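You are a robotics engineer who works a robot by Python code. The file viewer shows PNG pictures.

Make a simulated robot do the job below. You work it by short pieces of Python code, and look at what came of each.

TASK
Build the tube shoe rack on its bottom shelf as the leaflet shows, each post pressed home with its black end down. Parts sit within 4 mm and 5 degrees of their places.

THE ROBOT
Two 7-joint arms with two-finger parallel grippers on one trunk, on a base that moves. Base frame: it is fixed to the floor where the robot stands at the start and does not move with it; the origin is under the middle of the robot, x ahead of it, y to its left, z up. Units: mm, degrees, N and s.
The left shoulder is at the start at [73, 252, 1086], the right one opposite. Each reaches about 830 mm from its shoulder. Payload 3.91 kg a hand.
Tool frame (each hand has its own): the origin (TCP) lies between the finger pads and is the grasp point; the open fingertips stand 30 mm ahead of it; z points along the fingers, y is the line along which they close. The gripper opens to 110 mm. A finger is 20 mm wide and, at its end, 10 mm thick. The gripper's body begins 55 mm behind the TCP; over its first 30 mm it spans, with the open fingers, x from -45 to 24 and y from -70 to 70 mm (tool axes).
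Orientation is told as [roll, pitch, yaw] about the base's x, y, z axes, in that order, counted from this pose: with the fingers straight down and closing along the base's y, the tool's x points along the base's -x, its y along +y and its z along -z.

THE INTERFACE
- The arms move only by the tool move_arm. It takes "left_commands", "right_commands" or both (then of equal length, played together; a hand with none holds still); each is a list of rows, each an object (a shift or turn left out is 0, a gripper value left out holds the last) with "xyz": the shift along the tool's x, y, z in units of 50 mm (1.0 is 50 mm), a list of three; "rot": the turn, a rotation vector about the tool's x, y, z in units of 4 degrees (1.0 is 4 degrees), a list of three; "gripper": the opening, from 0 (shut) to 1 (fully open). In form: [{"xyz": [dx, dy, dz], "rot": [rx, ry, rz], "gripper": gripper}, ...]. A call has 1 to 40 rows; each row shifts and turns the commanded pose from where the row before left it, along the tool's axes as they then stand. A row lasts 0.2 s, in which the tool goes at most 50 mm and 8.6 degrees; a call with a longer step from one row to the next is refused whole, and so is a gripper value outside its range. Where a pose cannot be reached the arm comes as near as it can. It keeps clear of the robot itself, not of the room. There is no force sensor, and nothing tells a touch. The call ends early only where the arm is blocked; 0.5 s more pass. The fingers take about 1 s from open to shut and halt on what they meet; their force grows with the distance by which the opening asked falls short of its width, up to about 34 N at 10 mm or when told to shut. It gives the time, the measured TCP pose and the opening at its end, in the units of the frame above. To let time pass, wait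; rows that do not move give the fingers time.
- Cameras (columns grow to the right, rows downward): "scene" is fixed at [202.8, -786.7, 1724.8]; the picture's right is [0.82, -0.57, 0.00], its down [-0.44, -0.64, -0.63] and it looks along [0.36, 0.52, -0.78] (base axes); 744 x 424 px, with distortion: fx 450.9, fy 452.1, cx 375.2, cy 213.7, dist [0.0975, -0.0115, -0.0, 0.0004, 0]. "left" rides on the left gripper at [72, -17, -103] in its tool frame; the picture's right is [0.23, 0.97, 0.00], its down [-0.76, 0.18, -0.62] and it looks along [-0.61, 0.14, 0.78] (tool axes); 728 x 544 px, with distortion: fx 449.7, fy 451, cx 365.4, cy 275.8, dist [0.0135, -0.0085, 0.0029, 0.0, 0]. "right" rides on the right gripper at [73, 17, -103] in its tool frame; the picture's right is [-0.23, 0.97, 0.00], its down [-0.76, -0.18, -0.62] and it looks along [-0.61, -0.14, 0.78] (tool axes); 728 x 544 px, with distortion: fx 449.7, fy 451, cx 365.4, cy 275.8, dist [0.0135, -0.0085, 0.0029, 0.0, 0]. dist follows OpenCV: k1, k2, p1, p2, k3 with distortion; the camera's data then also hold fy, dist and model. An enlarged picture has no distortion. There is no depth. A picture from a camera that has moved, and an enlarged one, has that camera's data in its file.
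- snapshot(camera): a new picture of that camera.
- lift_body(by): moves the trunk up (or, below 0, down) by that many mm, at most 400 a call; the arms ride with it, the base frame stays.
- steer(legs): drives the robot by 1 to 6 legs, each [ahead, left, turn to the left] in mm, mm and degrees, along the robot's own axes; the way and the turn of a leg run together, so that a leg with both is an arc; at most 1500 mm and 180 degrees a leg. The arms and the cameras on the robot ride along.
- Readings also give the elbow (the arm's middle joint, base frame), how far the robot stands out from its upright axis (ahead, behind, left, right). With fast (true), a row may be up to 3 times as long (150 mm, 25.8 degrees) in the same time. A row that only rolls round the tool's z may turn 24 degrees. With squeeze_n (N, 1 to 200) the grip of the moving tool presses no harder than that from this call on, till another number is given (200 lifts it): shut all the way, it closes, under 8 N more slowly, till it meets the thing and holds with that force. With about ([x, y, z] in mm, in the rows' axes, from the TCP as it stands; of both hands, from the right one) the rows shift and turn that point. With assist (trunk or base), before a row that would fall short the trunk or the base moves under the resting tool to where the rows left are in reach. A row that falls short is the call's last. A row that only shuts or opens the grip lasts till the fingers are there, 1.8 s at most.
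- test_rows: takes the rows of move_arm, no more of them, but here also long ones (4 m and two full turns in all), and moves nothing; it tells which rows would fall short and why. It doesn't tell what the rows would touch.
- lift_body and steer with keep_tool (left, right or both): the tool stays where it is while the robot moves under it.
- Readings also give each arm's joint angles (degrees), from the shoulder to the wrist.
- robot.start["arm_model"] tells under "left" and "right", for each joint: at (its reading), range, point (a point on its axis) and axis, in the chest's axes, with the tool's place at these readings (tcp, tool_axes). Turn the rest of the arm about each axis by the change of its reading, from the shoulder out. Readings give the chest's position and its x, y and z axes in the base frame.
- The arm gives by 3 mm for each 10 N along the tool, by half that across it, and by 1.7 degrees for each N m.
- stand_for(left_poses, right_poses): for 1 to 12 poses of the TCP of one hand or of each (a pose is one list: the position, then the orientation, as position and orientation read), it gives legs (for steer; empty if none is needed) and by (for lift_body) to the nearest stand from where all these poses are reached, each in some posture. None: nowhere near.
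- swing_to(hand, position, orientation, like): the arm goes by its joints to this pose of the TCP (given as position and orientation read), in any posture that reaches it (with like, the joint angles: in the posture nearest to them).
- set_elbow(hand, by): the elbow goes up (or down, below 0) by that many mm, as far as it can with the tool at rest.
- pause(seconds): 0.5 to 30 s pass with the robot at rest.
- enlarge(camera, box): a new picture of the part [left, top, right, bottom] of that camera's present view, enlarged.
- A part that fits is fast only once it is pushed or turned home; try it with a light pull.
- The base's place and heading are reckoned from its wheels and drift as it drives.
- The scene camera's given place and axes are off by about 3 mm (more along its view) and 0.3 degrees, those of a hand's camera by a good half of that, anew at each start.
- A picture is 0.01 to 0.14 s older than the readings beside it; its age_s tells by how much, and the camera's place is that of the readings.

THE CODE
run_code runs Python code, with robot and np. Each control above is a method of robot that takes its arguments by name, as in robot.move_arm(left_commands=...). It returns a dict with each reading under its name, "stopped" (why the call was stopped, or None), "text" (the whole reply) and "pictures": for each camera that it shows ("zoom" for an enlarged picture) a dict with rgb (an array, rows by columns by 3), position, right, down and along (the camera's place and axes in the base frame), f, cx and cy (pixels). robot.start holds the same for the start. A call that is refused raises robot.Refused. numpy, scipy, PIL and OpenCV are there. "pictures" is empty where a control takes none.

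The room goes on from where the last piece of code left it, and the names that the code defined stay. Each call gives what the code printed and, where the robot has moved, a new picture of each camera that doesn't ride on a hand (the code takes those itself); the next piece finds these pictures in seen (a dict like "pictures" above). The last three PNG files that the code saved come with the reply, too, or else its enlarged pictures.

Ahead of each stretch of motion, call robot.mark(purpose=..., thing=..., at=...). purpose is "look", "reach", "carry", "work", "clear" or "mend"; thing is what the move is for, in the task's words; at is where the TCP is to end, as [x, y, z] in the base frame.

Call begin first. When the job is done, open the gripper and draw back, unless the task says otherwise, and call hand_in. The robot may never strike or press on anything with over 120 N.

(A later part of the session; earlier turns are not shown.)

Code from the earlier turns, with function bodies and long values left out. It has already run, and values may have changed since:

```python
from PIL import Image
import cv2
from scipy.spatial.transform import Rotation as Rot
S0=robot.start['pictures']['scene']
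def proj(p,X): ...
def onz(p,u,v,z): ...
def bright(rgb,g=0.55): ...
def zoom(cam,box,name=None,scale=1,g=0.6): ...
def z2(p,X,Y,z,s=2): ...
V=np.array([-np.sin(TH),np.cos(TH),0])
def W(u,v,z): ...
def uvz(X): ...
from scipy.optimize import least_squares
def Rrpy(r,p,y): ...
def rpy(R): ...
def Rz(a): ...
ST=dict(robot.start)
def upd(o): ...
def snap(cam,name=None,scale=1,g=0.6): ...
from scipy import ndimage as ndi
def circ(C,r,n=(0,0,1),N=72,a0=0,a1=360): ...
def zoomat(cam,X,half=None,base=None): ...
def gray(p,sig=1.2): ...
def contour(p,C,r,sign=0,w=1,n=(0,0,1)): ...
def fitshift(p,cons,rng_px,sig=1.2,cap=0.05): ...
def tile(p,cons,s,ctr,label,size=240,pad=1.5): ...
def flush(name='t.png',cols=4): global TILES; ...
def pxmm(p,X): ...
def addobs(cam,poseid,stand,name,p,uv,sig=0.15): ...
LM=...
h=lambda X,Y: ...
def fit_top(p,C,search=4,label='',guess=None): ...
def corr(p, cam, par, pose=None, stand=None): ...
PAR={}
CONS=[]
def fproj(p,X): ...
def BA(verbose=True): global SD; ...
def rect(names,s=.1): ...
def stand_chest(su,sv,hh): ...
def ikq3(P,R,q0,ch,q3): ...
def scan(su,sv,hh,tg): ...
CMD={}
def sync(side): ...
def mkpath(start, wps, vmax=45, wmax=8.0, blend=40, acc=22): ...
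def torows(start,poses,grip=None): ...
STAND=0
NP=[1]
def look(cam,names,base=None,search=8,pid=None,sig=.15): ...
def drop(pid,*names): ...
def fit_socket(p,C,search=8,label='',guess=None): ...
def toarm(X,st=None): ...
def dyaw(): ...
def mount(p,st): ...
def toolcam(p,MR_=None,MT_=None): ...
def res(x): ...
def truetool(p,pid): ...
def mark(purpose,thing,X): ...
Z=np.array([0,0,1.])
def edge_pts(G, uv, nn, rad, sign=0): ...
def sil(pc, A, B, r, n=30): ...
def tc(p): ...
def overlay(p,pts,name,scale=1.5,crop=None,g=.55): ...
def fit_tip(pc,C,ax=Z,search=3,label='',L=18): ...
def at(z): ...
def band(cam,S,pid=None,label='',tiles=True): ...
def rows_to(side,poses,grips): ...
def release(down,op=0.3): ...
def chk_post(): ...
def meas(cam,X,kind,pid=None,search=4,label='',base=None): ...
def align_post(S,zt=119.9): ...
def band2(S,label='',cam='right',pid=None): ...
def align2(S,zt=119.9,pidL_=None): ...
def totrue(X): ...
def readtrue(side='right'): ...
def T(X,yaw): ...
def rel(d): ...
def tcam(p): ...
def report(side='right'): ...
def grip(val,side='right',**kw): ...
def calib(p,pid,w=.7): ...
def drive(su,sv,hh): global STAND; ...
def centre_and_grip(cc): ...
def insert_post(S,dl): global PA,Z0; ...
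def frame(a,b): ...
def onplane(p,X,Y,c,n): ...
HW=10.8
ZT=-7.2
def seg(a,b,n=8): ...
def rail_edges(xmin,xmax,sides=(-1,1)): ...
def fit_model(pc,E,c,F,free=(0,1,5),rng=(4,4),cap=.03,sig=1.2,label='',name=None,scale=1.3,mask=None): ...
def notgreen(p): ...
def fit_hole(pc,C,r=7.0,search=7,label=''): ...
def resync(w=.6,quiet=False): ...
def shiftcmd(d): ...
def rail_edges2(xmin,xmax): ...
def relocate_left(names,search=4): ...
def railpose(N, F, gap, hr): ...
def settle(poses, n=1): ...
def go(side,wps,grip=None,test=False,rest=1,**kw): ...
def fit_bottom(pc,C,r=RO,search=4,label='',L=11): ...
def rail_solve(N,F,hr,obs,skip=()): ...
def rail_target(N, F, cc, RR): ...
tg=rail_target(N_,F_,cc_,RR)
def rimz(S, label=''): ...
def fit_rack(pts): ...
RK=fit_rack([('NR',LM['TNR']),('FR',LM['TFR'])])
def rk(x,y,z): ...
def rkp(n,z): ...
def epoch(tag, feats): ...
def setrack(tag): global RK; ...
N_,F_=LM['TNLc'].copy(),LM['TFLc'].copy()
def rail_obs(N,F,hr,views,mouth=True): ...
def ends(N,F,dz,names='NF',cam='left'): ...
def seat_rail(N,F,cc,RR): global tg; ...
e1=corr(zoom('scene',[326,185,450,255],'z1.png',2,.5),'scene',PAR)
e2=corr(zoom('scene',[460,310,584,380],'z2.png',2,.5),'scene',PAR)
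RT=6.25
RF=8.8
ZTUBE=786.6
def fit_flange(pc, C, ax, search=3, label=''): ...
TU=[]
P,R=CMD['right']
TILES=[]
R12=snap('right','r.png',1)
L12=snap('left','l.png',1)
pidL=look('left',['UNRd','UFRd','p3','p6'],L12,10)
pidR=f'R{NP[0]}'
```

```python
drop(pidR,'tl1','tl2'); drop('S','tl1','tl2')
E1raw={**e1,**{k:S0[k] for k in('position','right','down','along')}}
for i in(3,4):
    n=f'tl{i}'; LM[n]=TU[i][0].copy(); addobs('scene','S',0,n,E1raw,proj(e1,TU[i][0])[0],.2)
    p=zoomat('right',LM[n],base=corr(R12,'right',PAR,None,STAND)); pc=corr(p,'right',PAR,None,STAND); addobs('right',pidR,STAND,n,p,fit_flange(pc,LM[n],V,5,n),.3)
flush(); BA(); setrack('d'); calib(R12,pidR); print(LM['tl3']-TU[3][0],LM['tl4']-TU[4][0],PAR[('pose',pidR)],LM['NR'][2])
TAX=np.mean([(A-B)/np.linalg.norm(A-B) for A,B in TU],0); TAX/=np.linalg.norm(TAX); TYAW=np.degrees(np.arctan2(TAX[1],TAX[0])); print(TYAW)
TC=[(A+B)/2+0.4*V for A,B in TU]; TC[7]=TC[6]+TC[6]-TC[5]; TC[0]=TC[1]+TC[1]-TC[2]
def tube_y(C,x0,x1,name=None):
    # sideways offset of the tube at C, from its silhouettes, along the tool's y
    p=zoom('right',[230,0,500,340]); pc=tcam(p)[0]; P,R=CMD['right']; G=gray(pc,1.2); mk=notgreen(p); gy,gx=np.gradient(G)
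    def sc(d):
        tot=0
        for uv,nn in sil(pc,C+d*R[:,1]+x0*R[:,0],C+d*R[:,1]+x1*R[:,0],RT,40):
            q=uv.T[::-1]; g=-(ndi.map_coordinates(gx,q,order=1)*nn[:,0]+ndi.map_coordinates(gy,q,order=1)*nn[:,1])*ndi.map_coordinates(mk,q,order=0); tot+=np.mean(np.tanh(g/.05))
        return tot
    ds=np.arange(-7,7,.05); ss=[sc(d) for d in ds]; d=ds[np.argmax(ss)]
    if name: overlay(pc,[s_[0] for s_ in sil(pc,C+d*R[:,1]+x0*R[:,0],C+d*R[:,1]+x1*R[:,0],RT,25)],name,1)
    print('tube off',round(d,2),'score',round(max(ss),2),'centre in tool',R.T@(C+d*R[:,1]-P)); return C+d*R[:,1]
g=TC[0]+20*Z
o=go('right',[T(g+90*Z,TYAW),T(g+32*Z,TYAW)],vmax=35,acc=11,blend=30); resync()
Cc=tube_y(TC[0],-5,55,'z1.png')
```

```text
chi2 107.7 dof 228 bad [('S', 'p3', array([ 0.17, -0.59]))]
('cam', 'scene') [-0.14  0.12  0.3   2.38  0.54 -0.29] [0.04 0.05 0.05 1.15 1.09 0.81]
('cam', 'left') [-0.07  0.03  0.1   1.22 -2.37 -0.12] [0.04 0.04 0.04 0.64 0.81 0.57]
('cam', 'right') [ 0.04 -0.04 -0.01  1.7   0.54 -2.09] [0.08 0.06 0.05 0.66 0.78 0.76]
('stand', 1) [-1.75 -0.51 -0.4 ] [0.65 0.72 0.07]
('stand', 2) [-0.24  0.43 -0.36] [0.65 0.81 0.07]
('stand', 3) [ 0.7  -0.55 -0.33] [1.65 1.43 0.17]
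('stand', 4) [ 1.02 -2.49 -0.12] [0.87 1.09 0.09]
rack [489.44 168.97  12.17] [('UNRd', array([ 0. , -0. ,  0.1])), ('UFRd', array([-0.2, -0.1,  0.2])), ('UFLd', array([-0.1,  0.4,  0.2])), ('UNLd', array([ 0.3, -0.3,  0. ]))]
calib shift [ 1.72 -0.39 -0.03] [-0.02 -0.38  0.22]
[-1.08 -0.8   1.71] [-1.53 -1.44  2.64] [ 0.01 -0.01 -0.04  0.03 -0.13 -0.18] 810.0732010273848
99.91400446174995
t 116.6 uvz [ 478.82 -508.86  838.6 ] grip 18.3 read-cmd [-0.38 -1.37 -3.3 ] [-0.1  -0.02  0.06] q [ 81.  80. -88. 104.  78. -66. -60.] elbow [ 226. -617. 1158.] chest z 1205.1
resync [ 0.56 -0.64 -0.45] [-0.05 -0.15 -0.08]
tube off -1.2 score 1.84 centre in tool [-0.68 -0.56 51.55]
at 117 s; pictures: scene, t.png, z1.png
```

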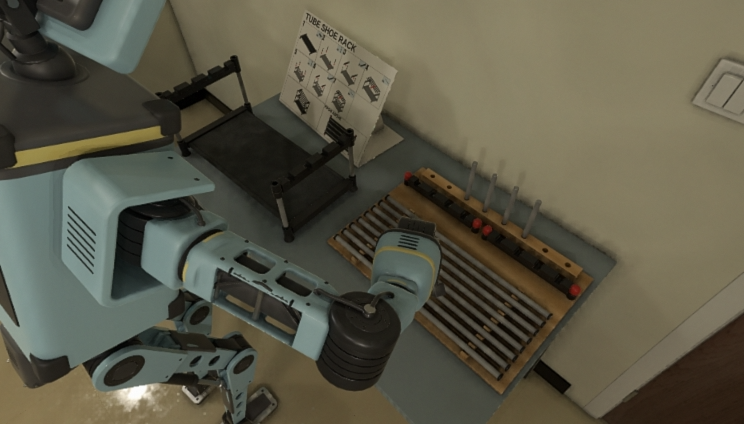

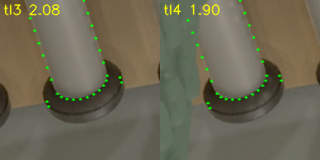

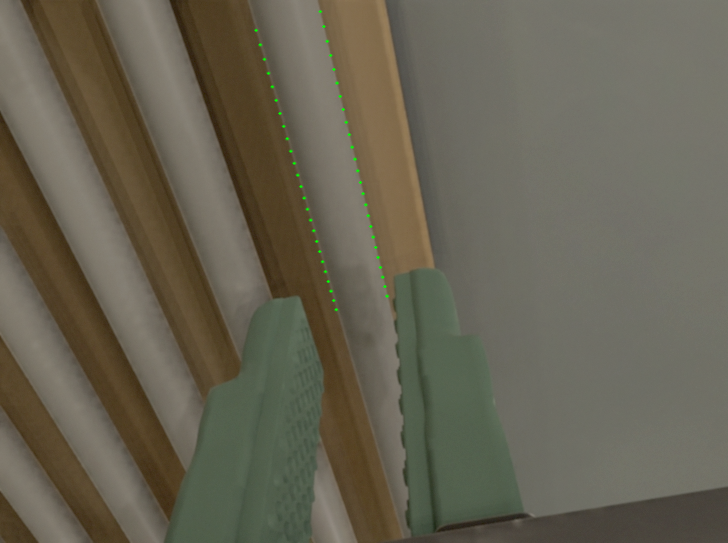

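```python
def pick_tube(Cc):
    global HT
    g=Cc+20*Z; go('right',[T(g,TYAW)],vmax=10,acc=7,rest=0); resync(quiet=True)
    C2=tube_y(Cc,15,55); P,R=CMD['right']
    if abs((R.T@(C2-P))[1])>2.2: print('OFF CENTRE'); return False
    grip(0); P0_,R0_=CMD['right']; resync(quiet=True); P,R=CMD['right']
    HT=R.T@(Cc-(P+P0_)/2); HT[1]=0; print('tube in tool',HT); return True
def tubepose(x,z,dv=0,dx=0,dyaw_=0):
    R=Rrpy(0,0,RK[2]+90+dyaw_); return rk(x+dx,dv,z)-R@HT,R
def carry_tube(x,zs):
    P,R=CMD['right']; hv=tubepose(x,zs+24); mark('carry','tube',tubepose(x,zs)[0])
    zc=hv[0][2]+32; u0=uvz(P)[0]; u1=uvz(hv[0])[0]
    go('right',[(P+50*Z,R),T(W(u0+.25*(max(u1,520)-u0),-490,zc),TYAW),T(W(max(u1,500),-150,zc),RK[2]+90),(np.r_[hv[0][:2],zc],hv[1]),hv],blend=35,acc=13)
    resync()
if pick_tube(Cc):
    carry_tube(81,151.8); snap('left','l.png',1.5); zoom('scene',[130,30,400,230],'z1.png',1.5)
```

```text
t 117.9 uvz [ 480.02 -508.86  806.6 ] grip 18.3 read-cmd [-2.26  0.93 -3.1 ] [-0.1  -0.02 -0.04] q [ 81.  77. -93. 101.  76. -61. -60.] elbow [ 234. -616. 1147.] chest z 1204.7
tube off 1.25 score 1.89 centre in tool [ 0.57 -0.4  20.72]
t 118.5 uvz [ 478.35 -508.25  807.32] grip 10.8 read-cmd [-0.41  0.72 -3.72] [-0.01  0.04  0.1 ] q [ 81.  77. -93. 101.  76. -61. -60.] elbow [ 234. -616. 1147.] chest z 1204.7
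tube in tool [ 0.6   0.   20.76]
t 123.6 uvz [ 592.41   84.04 1006.64] grip 10.8 read-cmd [-1.05 -0.32 -3.84] [0.17 0.14 0.41] q [106. -12. -84.  52.  83. -93. -26.] elbow [ 443. -183. 1181.] chest z 1204.3
resync [-0.59  0.43 -1.04] [0.23 0.15 0.37]
at 124 s; pictures: scene, l.png, z1.png
```

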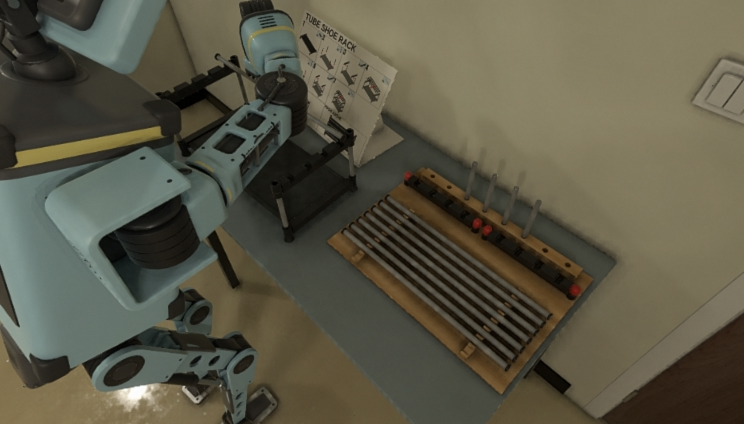

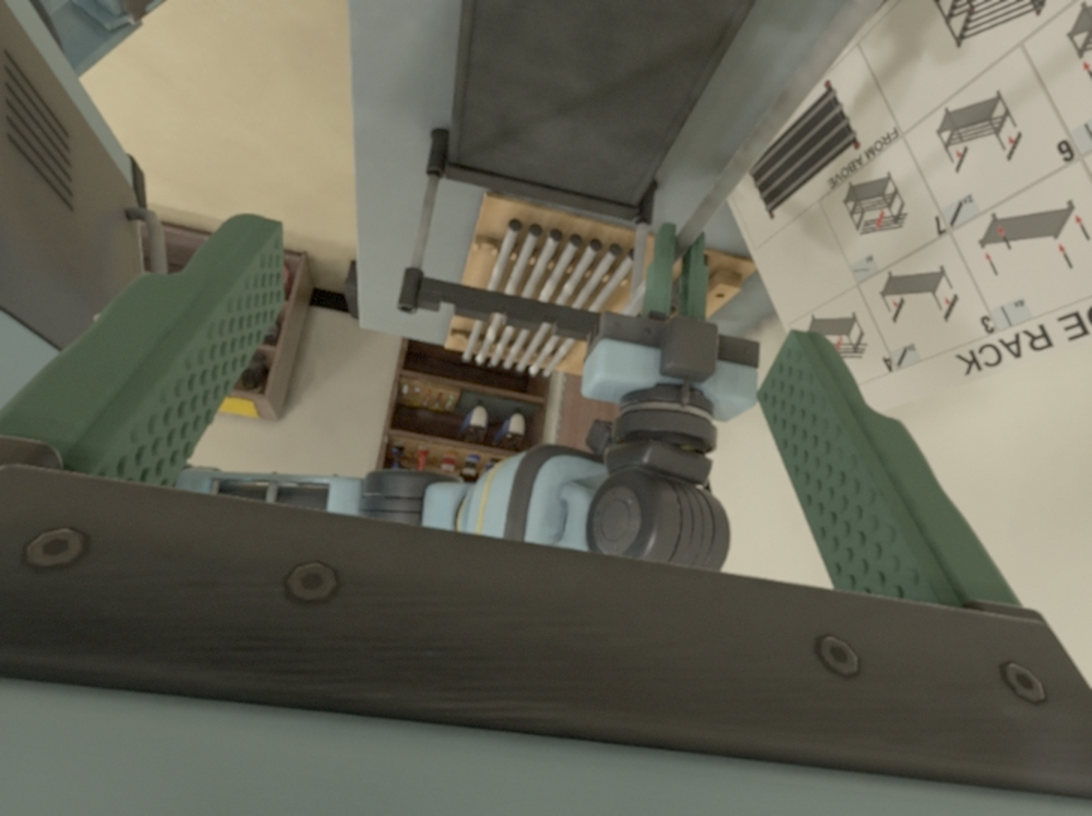

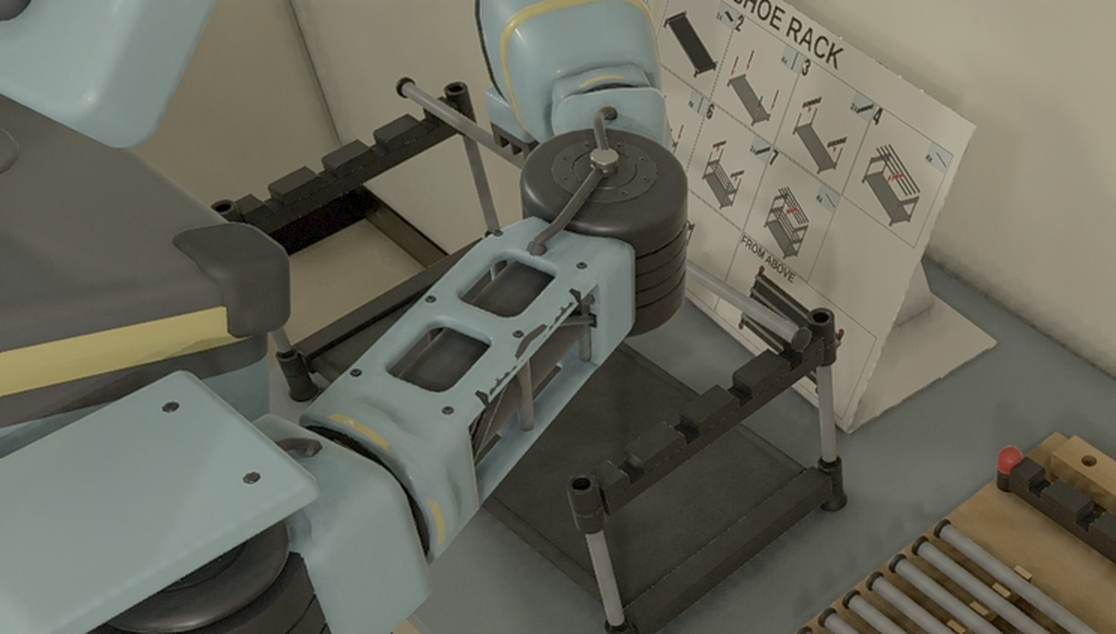

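```python
HL=246.6
def fit_cap(pc,C,ax,search=4,label=''):
    # seen from outside; C is the cone start
    C=np.array(C,float); cons=[(uv,nn,0,.6) for uv,nn in sil(pc,C-28*ax,C-10*ax,RT,16)]
    w=pc['position']-C; w-=ax*(w@ax); w/=np.linalg.norm(w); rad=circ(C,1,ax)[1]
    for s_,m,wt in((2.7,rad@w>.1,1.),(4.4,rad@w<-.1,.5)):
        uv,nn,_,_=contour(pc,C+s_*ax,RF,n=ax); cons.append((uv[m],nn[m],0,wt))
    c0=proj(pc,C)[0]; s,q=fitshift(pc,cons,search*pxmm(pc,C),cap=.04); tile(pc,cons,s,c0+s,f'{label} {q:.2f}',pad=1.1); return c0+s,q
def tube_solve(x,use='LR'):
    P,R=CMD['right']; c=P+R@HT; ax=-R[:,0]; obs=[]; base=snap('scene'); bc=corr(base,'scene',PAR)
    if 'L' in use:
        C=c+HL*ax; pc=corr(zoomat('scene',C,base=bc),'scene',PAR); obs.append((pc,fit_flange(pc,C,ax,4,'L'),1,.3)); TILES[-1]=cv2.resize(TILES[-1],(240,240))
    if 'R' in use:
        C=c-HL*ax; pc=corr(zoomat('scene',C,base=bc),'scene',PAR); obs.append((pc,fit_cap(pc,C,-ax,4,'R')[0],-1,.4))
    ex=R[:,1]
    def pose(v): a=ax+np.radians(v[3])*np.cross(Z,ax)+np.radians(v[4])*Z; return c+v[:3],a/np.linalg.norm(a)
    def res(v):
        cc,a=pose(v); r=list(v/[1.2,1.2,.9,.25,.2])
        for pc,uv,sg,sig in obs: X=cc+sg*HL*a; r+=list((fproj(pc,X)-uv)/pxmm(pc,X)/sig)
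        return r
    s=least_squares(res,np.zeros(5)); cc,a=pose(s.x); loc=lambda X:Rz(-RK[2])@(X-rk(x,0,0))
    print('vs expected',s.x,'res',np.round(s.fun[5:],1),'| left',loc(cc+HL*a),'right',loc(cc-HL*a),'centre',loc(cc)); return cc,a
cc_,ax_=tube_solve(81); flush()
```

```text
vs expected [ 1.04 -0.13  0.54  0.24  0.13] res [ 0.1  0.2 -0.4  0. ] | left [ -1.57 246.75 176.52] right [   2.38 -246.43  174.08] centre [  0.4    0.16 175.3 ]
at 124 s; pictures: t.png
```

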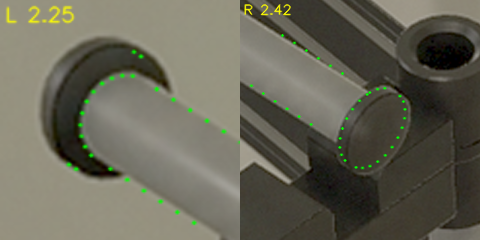

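```python
def lower_tube(x,zs,cc,a,k=.85):
    global tg
    P,R=CMD['right']; h_=R.T@(cc-P); ad=Rz(RK[2])@[0,1,0]; Rw=Rot.from_rotvec(k*np.cross(a,ad)).as_matrix()@R
    tg=lambda z:(rk(x,0,z)-Rw@h_,Rw); mark('work','tube',tg(zs)[0])
    rows_to('right',[tg(zs+d) for d in(19,13,8,4,1,-1.5,-1.5)],None); report()
def tube_seated(x,zs,use='LR'):
    base=snap('scene'); bc=corr(base,'scene',PAR); ax=Rz(RK[2])@[0,1,0]
    if 'R' in use:
        C=rk(x,-HL,zs); pc=corr(zoomat('scene',C,base=bc),'scene',PAR); cons=[]
        w=pc['position']-C; w-=ax*(w@ax); w/=np.linalg.norm(w); rad=circ(C,1,-ax)[1]
        for s_,m,wt in((2.7,rad@w>.1,1.),(4.4,rad@w<-.1,.5)):
            uv,nn,_,_=contour(pc,C-s_*ax,RF,n=-ax); cons.append((uv[m],nn[m],0,wt))
        cons+=[(uv,nn,0,.6) for uv,nn in sil(pc,C+60*ax,C+28*ax,RT,16)]
        tile(pc,cons,np.zeros(2),proj(pc,C+12*ax)[0],f'R {x}',pad=.8,size=330)
    if 'L' in use:
        C=rk(x,HL,zs); pc=corr(zoomat('scene',C,base=bc),'scene',PAR); uv,nn,_,_=contour(pc,C+2.7*ax,RF,n=ax)
        cons=[(uv,nn,0,1)]+[(uv,nn,0,.6) for uv,nn in sil(pc,C-60*ax,C-5*ax,RT,16)]
        tile(pc,cons,np.zeros(2),proj(pc,C-12*ax)[0],f'L {x}',pad=.9,size=330)
lower_tube(81,151.8,cc_,ax_); tube_seated(81,151.8); flush()
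```

```text
t 125.2 uvz [591.43  84.39 980.59] grip 10.8 read-cmd [-0.73 -0.49 -0.19] [0.23 0.29 0.08] q [104. -13. -86.  51.  83. -90. -26.] elbow [ 439. -184. 1174.] chest z 1207.4
at 125 s; pictures: scene, t.png
```

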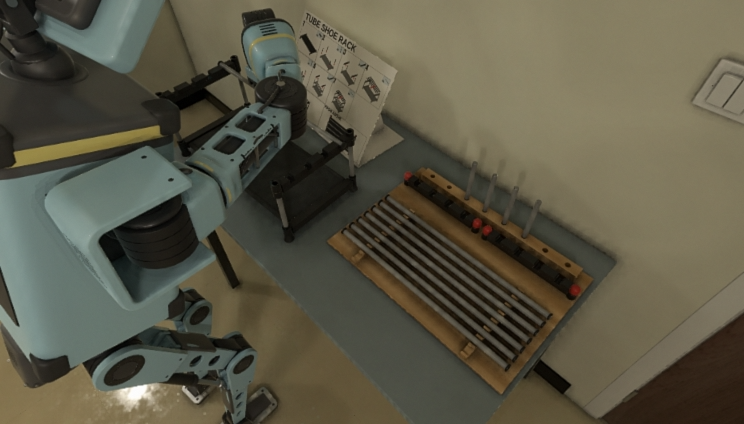

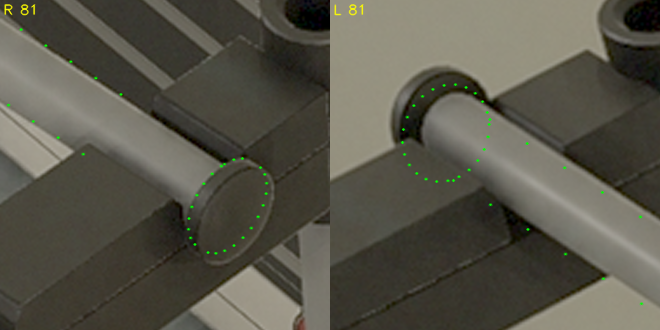

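```python
def closeup(cam,X,name,half=22,scale=4,pts=None,pid=None):
    base=snap(cam); p=zoomat(cam,X,base=corr(base,cam,PAR,pid,STAND)); pc=corr(p,cam,PAR,pid,STAND)
    u,v=proj(pc,X)[0]; r=half*pxmm(pc,X); k=420/r
    M=np.array([[k,0,420-k*u],[0,k,330-k*v]]); im=cv2.warpAffine(bright(p['rgb'],.42),M,(840,660),flags=cv2.INTER_CUBIC)
    if pts is not None:
        for q in proj(pc,np.vstack(pts)): x,y=M@[q[0],q[1],1]; cv2.circle(im,(int(x*16),int(y*16)),18,(0,255,0),-1,cv2.LINE_AA,4)
    if name: Image.fromarray(im).save(name)
    return im
ax=Rz(RK[2])@[0,1,0]
def slotpts(x,s_,z0=164):
    out=[]
    for xx in(x-8.5,x+8.5): out.append(np.array([rk(xx,s_*235+t,z0+ZT) for t in np.linspace(-HW,HW,7)]))
    out.append(np.array([rk(x+t,s_*235-HW,z0-18.5) for t in np.linspace(-6.4,6.4,5)])); return out
i1=closeup('scene',rk(81,238,152),None,32,pts=slotpts(81,1)); i2=closeup('scene',rk(81,-238,152),None,32,pts=slotpts(81,-1))
Image.fromarray(np.hstack([i1,i2])).save('z1.png')
i1=closeup('scene',rk(27,235,152),None,25); i2=closeup('scene',rk(27,-238,152),None,25)
Image.fromarray(np.hstack([i1,i2])).save('z2.png')
resync(); print(rpy(CMD['right'][1]),ST['right_orientation']); cc_,ax_=tube_solve(81); TILES=[]
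```

```text
resync [0.61 1.17 0.99] [0.16 0.17 0.07]
[  0.14  -0.03 102.04] [0.3, -0.2, 102.2]
vs expected [ 2.39 -1.18  0.49  0.1   0.41] res [ 0.1  0.5 -0.8 -0.4] | left [  1.85 246.48 153.1 ] right [   1.58 -246.71  149.36] centre [  1.72  -0.11 151.23]
at 125 s; pictures: z1.png, z2.png
```

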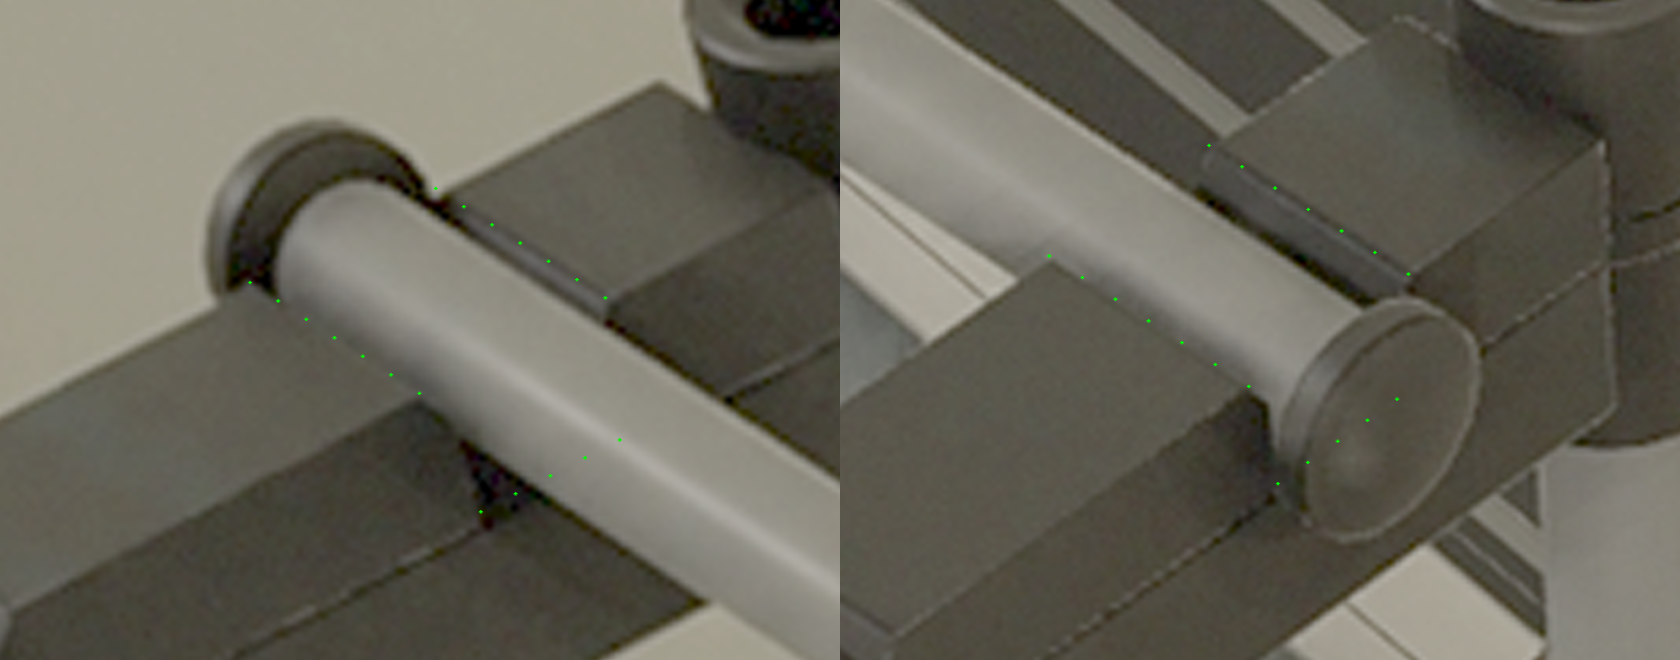

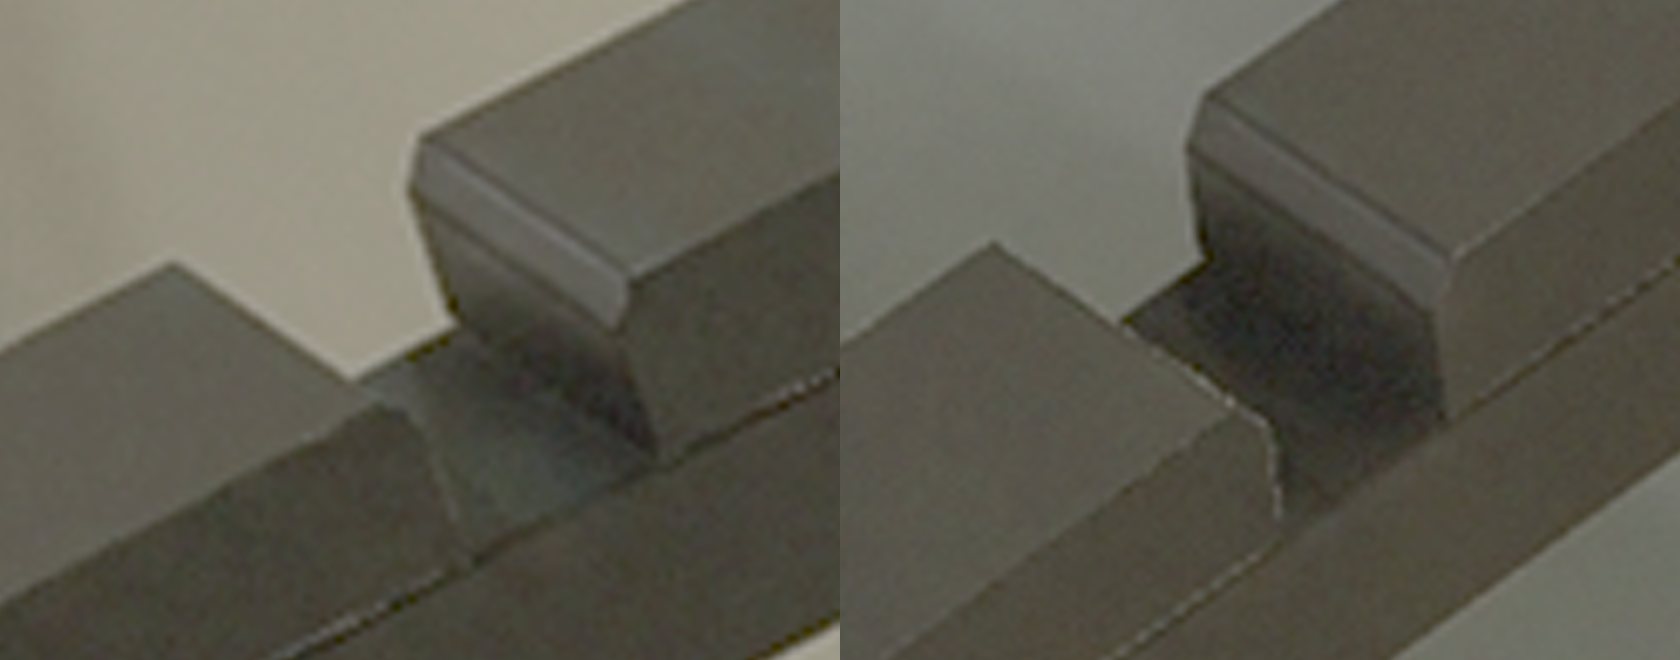

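```python
rows_to('right',[tg(147),tg(147)],None); report(); resync()
cc_,ax_=tube_solve(81); TILES=[]
i1=closeup('scene',rk(81,238,152),None,32); i2=closeup('scene',rk(81,-238,152),None,32)
Image.fromarray(np.hstack([i1,i2])).resize((1120,440)).save('z1.png')
```

```text
t 125.6 uvz [591.43  84.39 977.29] grip 10.8 read-cmd [-1.13 -1.79  0.81] [ 0.16 -0.34  0.18] q [104. -12. -86.  51.  82. -90. -26.] elbow [ 438. -183. 1168.] chest z 1207.6
resync [-0.12 -1.6   3.1 ] [ 0.24 -0.32  0.13]
vs expected [ 2.08 -0.    0.87  0.    0.21] res [-0.   0.4 -0.4 -0. ] | left [  1.33 244.95 151.38] right [   0.58 -248.24  149.45] centre [  0.95  -1.65 150.42]
at 126 s; pictures: scene, z1.png
```

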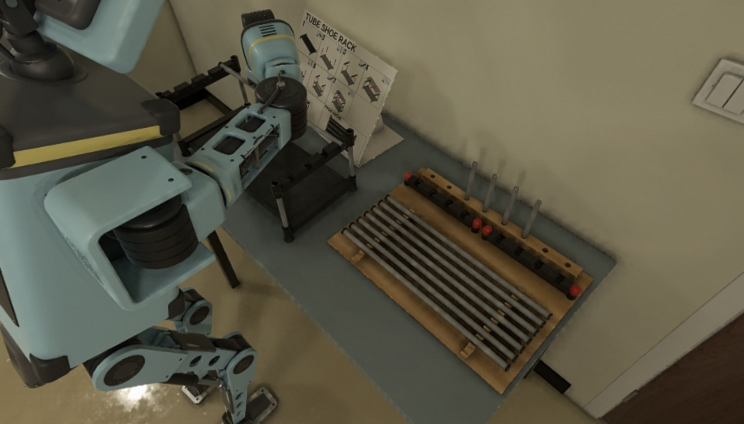

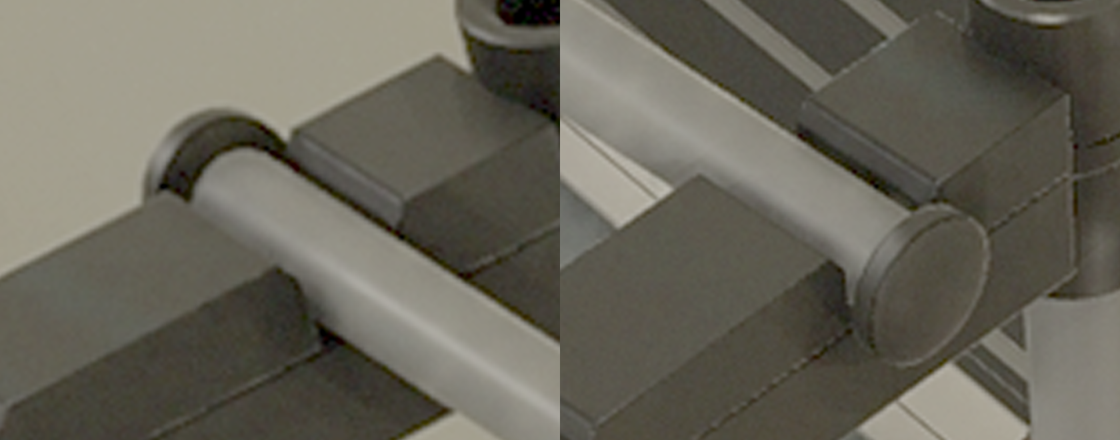

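```python
CMD['right']=tg(147); ZS=150.7; OP=.165
def leave_tube(zs):
    mark('clear','tube',tg(zs+55)[0]); rows_to('right',[tg(zs-.5),tg(zs-.5)],[0,OP])
def to_tube(i):
    P,R=CMD['right']; g=TC[i]+20*Z; mark('reach','tube',g); zc=P[2]+55; u0=uvz(P)[0]; u1=uvz(g)[0]
    go('right',[(P+60*Z,R),T(W(max(u0,520),-150,zc),TYAW),T(W(max(u1,510),-430,zc-20),TYAW),T(g+100*Z,TYAW),T(g+32*Z,TYAW)],blend=35,acc=12); resync()
    return tube_y(TC[i],-5,55)
def lower_tube(x,zs,cc,a,k=.85):
    global tg
    P,R=CMD['right']; h_=R.T@(cc-P); ad=Rz(RK[2])@[0,1,0]; Rw=Rot.from_rotvec(k*np.cross(a,ad)).as_matrix()@R
    tg=lambda z:(rk(x,0,z)-Rw@h_,Rw); mark('work','tube',tg(zs)[0])
    rows_to('right',[tg(zs+d) for d in(19,13,8,4,0,-3.5,-3.5)],None); report()
def endviews(x,zs,name='z1.png'):
    i1=closeup('scene',rk(x,238,zs+1),None,32); i2=closeup('scene',rk(x,-238,zs+1),None,32); Image.fromarray(np.hstack([i1,i2])).resize((840,330),Image.LANCZOS).save(name)
def rackcheck(names,z=164):
    global RK
    pts=[]
    for n in names:
        pc,uv,_=meas('scene',rkp(n,z),'s',label=n); X=onz(pc,*uv,rkp(n,z)[2]); print(n,'moved',np.round(X-rkp(n,z),1)); pts.append((n,X))
    return fit_rack(pts)
leave_tube(ZS); Cc=to_tube(1)
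RKn=rackcheck(['NR','FR','FL']); print(RKn-RK); RK=RKn
if pick_tube(Cc):
    carry_tube(27,ZS); cc_,ax_=tube_solve(27)
flush(cols=5)
```

```text
t 131.1 uvz [ 505.82 -508.96  838.6 ] grip 18.3 read-cmd [-0.88 -2.26 -0.9 ] [ 0.02 -0.1  -0.04] q [ 85.  77. -88. 100.  80. -68. -62.] elbow [ 242. -614. 1148.] chest z 1199.0
resync [ 0.02 -2.09  0.49] [-0.02 -0.12 -0.06]
tube off -0.5 score 1.59 centre in tool [-2.11 -0.41 52.48]
NR moved [-0.1 -0.  -0. ]
FR moved [-0.2  0.1  0. ]
FL moved [-0.2  0.4  0. ]
[-0.15  0.14  0.01]
t 132.5 uvz [ 506.32 -508.96  806.6 ] grip 18.3 read-cmd [-1.27 -0.44 -1.2 ] [ 0.02 -0.1  -0.04] q [ 81.  75. -89.  97.  78. -64. -62.] elbow [ 250. -608. 1136.] chest z 1199.0
tube off 0.75 score 1.88 centre in tool [-0.47 -0.72 20.47]
t 133.0 uvz [ 504.84 -509.4   807.07] grip 11.2 read-cmd [ 0.02  0.25 -1.77] [ 0.08 -0.05  0.05] q [ 81.  75. -89.  97.  78. -64. -62.] elbow [ 250. -608. 1136.] chest z 1199.0
tube in tool [-0.49  0.   20.42]
t 137.8 uvz [ 538.36   81.17 1005.19] grip 11.2 read-cmd [-1.57  0.1  -1.39] [ 0.04 -0.2  -0.1 ] q [106.  -7. -84.  70.  84. -95. -12.] elbow [ 453. -212. 1172.] chest z 1198.2
resync [-1.25 -0.46  1.71] [-0.   -0.15 -0.16]
vs expected [ 0.93 -1.51 -0.51  0.17  0.14] res [ 0.   0.  -0.5 -0.3] | left [ -0.98 244.5  176.4 ] right [  -0.3  -248.69  175.4 ] centre [ -0.64  -2.1  175.9 ]
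at 138 s; pictures: scene, t.png
```

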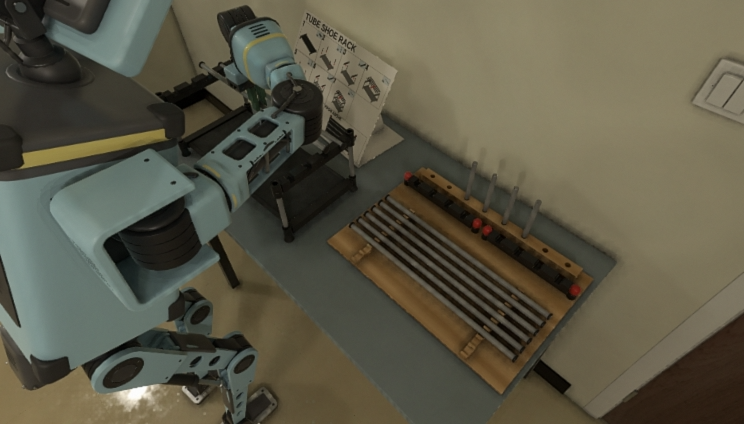

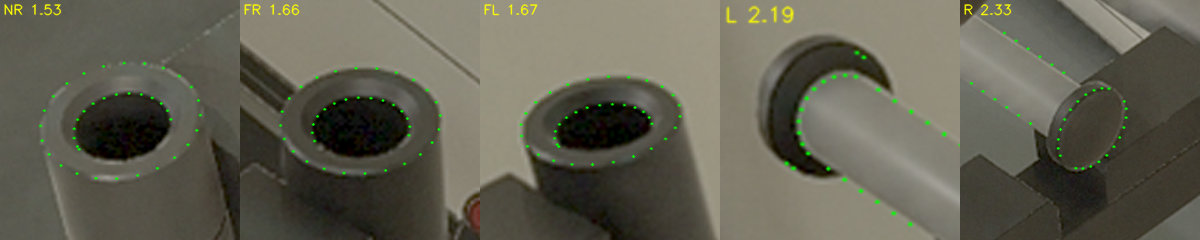

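```python
AXB=lambda:1.0*(Rz(RK[2])@[0,1,0])
lower_tube(27,ZS,cc_+AXB(),ax_); endviews(27,ZS)
```

```text
t 139.3 uvz [537.71  81.87 978.2 ] grip 11.2 read-cmd [-1.11 -0.17  0.2 ] [ 0.06 -0.2   0.06] q [104.  -8. -86.  69.  82. -92. -13.] elbow [ 453. -213. 1159.] chest z 1200.8
at 139 s; pictures: scene, z1.png
```

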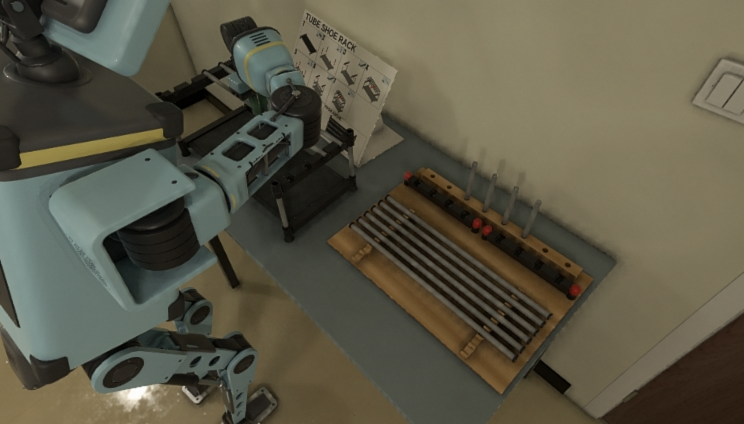

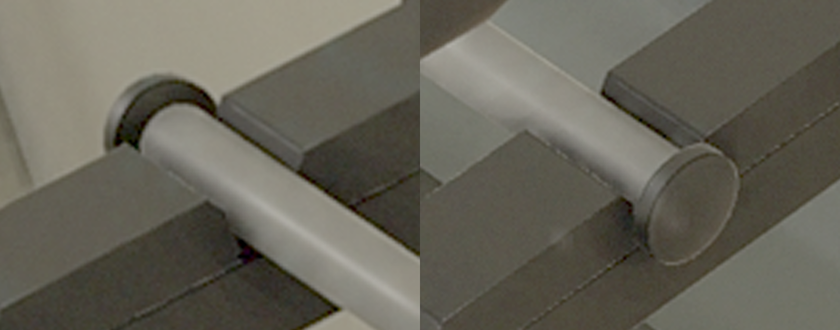

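```python
def seated(x,zs,use='LR'):
    base=snap('scene'); bc=corr(base,'scene',PAR); ax=Rz(RK[2])@[0,1,0]; out=[]
    for e_,sg in(('L',1),('R',-1)):
        if e_ not in use: continue
        C=rk(x,sg*HL,zs); pc=corr(zoomat('scene',C,base=bc),'scene',PAR)
        # height from the tube's upper outline near the rail
        G=gray(pc,1.2); gy,gx=np.gradient(G); best=[]
        for dz in np.arange(-5,8,.1):
            tot=0
            for uv,nn in sil(pc,C-sg*60*ax+dz*Z,C-sg*30*ax+dz*Z,RT,25):
                q=uv.T[::-1]; tot+=abs(np.mean(np.tanh((ndi.map_coordinates(gx,q,order=1)*nn[:,0]+ndi.map_coordinates(gy,q,order=1)*nn[:,1])/.04)))
            best.append((tot,dz))
        q,dz=max(best); out.append(round(dz,1)); cons=[(uv,nn,0,1) for uv,nn in sil(pc,C-sg*60*ax+dz*Z,C-sg*30*ax+dz*Z,RT,25)]
        tile(pc,cons,np.zeros(2),proj(pc,C-sg*22*ax)[0],f'{e_}{x} dz={dz:.1f} q={q:.1f}',pad=1.05)
    print('tube',x,'height off',out)
def leave_tube(zs):
    mark('clear','tube',tg(zs+55)[0]); rows_to('right',[tg(zs-2),tg(zs-2)],[0,OP])
leave_tube(ZS); Cc=to_tube(2); seated(81,ZS); seated(27,ZS)
if pick_tube(Cc):
    carry_tube(-27,ZS); cc_,ax_=tube_solve(-27)
flush(cols=6)
```

```text
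t 144.8 uvz [ 532.83 -509.07  838.6 ] grip 17.8 read-cmd [ 3.84  3.14 -4.9 ] [0.06 0.21 0.06] q [ 84.  72. -85.  93.  80. -70. -64.] elbow [ 266. -601. 1136.] chest z 1197.8
resync [ 5.31 -0.45 -2.13] [ 0.06  0.13 -0.  ]
tube off -0.5 score 1.06 centre in tool [-0.39  4.75 49.88]
tube 81 height off [np.float64(1.6), np.float64(-0.5)]
tube 27 height off [np.float64(3.1), np.float64(1.1)]
t 146.3 uvz [ 533.33 -509.07  806.6 ] grip 17.8 read-cmd [-2.76  2.67 -1.9 ] [0.06 0.21 0.06] q [ 81.  71. -86.  92.  79. -66. -64.] elbow [ 269. -598. 1126.] chest z 1197.8
tube off 1.15 score 1.86 centre in tool [ 1.54 -1.64 20.66]
t 147.0 uvz [ 530.59 -507.51  807.27] grip 11.0 read-cmd [ 0.11  1.81 -2.67] [0.12 0.09 0.05] q [ 81.  71. -86.  92.  79. -66. -64.] elbow [ 269. -598. 1126.] chest z 1197.8
tube in tool [ 1.56  0.   20.71]
t 151.9 uvz [ 484.32   81.26 1005.49] grip 11.0 read-cmd [-2.17  0.41 -2.39] [ 0.14 -0.17  0.3 ] q [106.  -6. -84.  83.  84. -95.  -2.] elbow [ 454. -221. 1167.] chest z 1198.3
resync [-0.9  -0.04  0.19] [-0.03 -0.29  0.2 ]
vs expected [-0.05 -0.19  0.39  0.15  0.33] res [ 0.3  0.3 -0.4 -0.3] | left [ -2.1  246.39 176.47] right [   0.25 -246.8   174.08] centre [ -0.93  -0.2  175.28]
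at 152 s; pictures: scene, t.png
```

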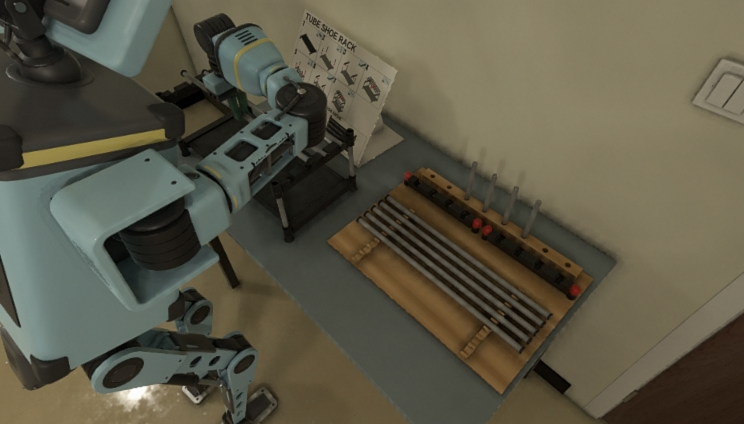

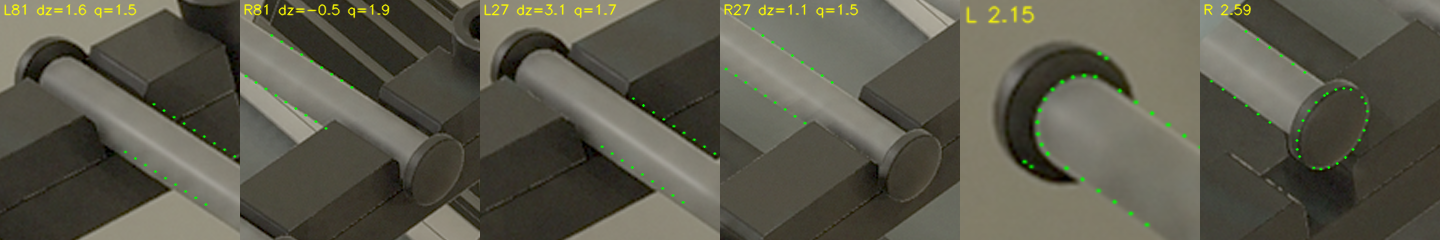

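```python
i1=closeup('left',rk(27,-235,152),None,25,pid=pidL); i2=closeup('left',rk(81,-235,152),None,25,pid=pidL)
Image.fromarray(np.hstack([i1[::-1,::-1],i2[::-1,::-1]])).save('z1.png'); snap('left','l.png'); snap('right','r.png')
```

```text
at 152 s; pictures: z1.png, l.png, r.png
```

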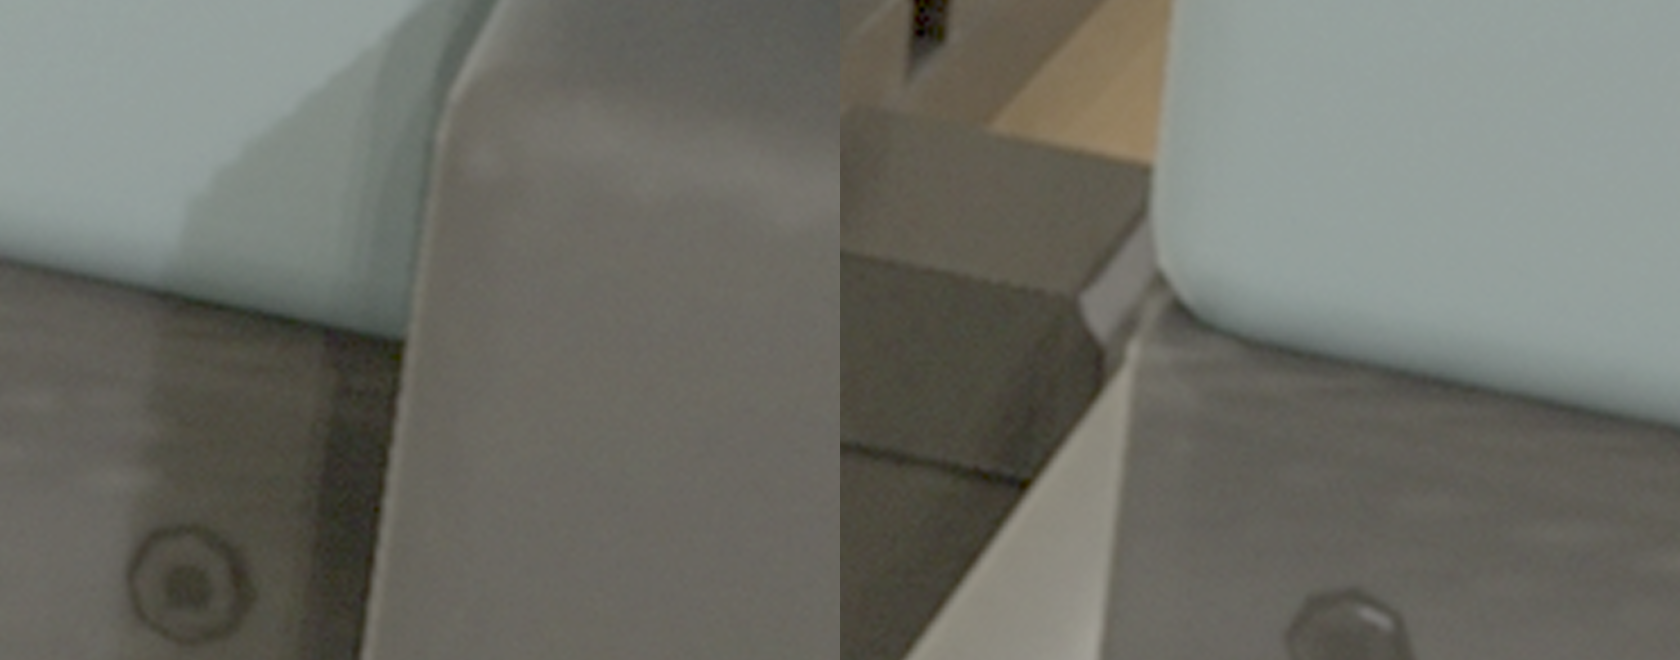

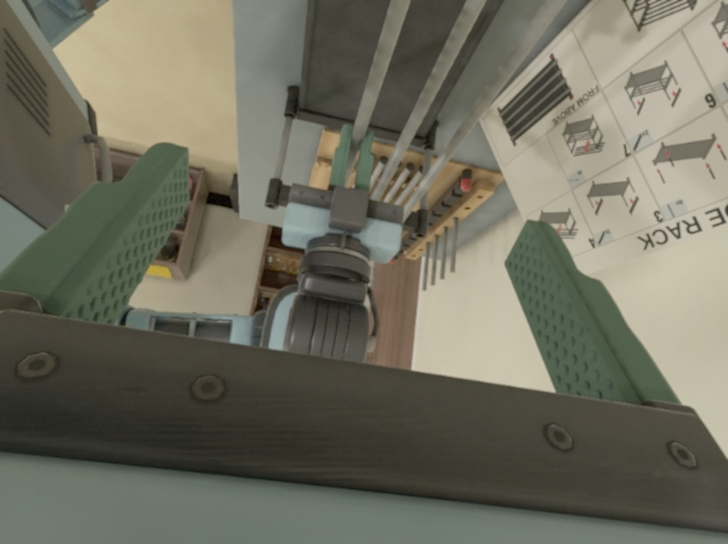

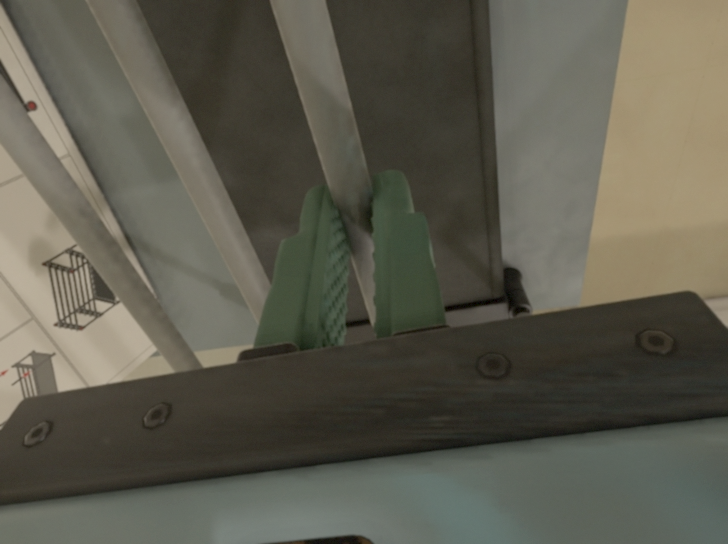

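```python
def lower_tube(x,zs,cc,a,k=.85):
    global tg
    P,R=CMD['right']; h_=R.T@(cc-P); ad=Rz(RK[2])@[0,1,0]; Rw=Rot.from_rotvec(k*np.cross(a,ad)).as_matrix()@R
    tg=lambda z:(rk(x,0,z)-Rw@h_,Rw); mark('work','tube',tg(zs)[0])
    rows_to('right',[tg(zs+d) for d in(19,13,8,3,-2,-6,-6)],None); report()
def leave_tube(zs):
    mark('clear','tube',tg(zs+55)[0]); rows_to('right',[tg(zs-2),tg(zs-2)],[0,OP])
def to_tube(i):
    P,R=CMD['right']; g=TC[i]+20*Z; mark('reach','tube',g); zc=P[2]+55; u0=uvz(P)[0]; u1=uvz(g)[0]
    go('right',[(P+60*Z,R),T(W(max(u0,520),-150,zc),TYAW),T(W(max(u1,510),-430,zc-20),TYAW),T(g+100*Z,TYAW),T(g+32*Z,TYAW)],blend=35,acc=8,rest=2); resync()
    return tube_y(TC[i],-5,55)
lower_tube(-27,ZS,cc_+.5*AXB(),ax_); endviews(-27,ZS,'z2.png')
leave_tube(ZS); Cc=to_tube(3)
for x in(81,27,-27): seated(x,ZS)
flush(cols=6)
Image.fromarray(np.hstack([closeup('left',rk(x,-235,152),None,22,pid=pidL)[::-1,::-1][60:600,150:690] for x in(81,27,-27)])).save('z1.png')
```

```text
t 153.4 uvz [484.35  81.04 975.09] grip 11.0 read-cmd [-1.74 -0.68  2.71] [0.29 0.03 0.31] q [104.  -5. -87.  82.  83. -93.  -2.] elbow [ 457. -222. 1157.] chest z 1199.3
t 159.3 uvz [ 559.79 -508.93  838.6 ] grip 18.1 read-cmd [-0.98 -0.56 -5.1 ] [-0.13  0.18  0.16] q [ 85.  68. -86.  88.  81. -71. -67.] elbow [ 283. -593. 1130.] chest z 1199.6
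resync [ 0.07 -0.09 -3.12] [-0.09  0.05  0.09]
tube off -0.1 score 1.5 centre in tool [-0.13 -0.06 48.88]
tube 81 height off [np.float64(0.9), np.float64(-0.5)]
tube 27 height off [np.float64(2.2), np.float64(0.9)]
tube -27 height off [np.float64(-1.6), np.float64(-0.1)]
at 159 s; pictures: scene, z2.png, t.png, z1.png
```

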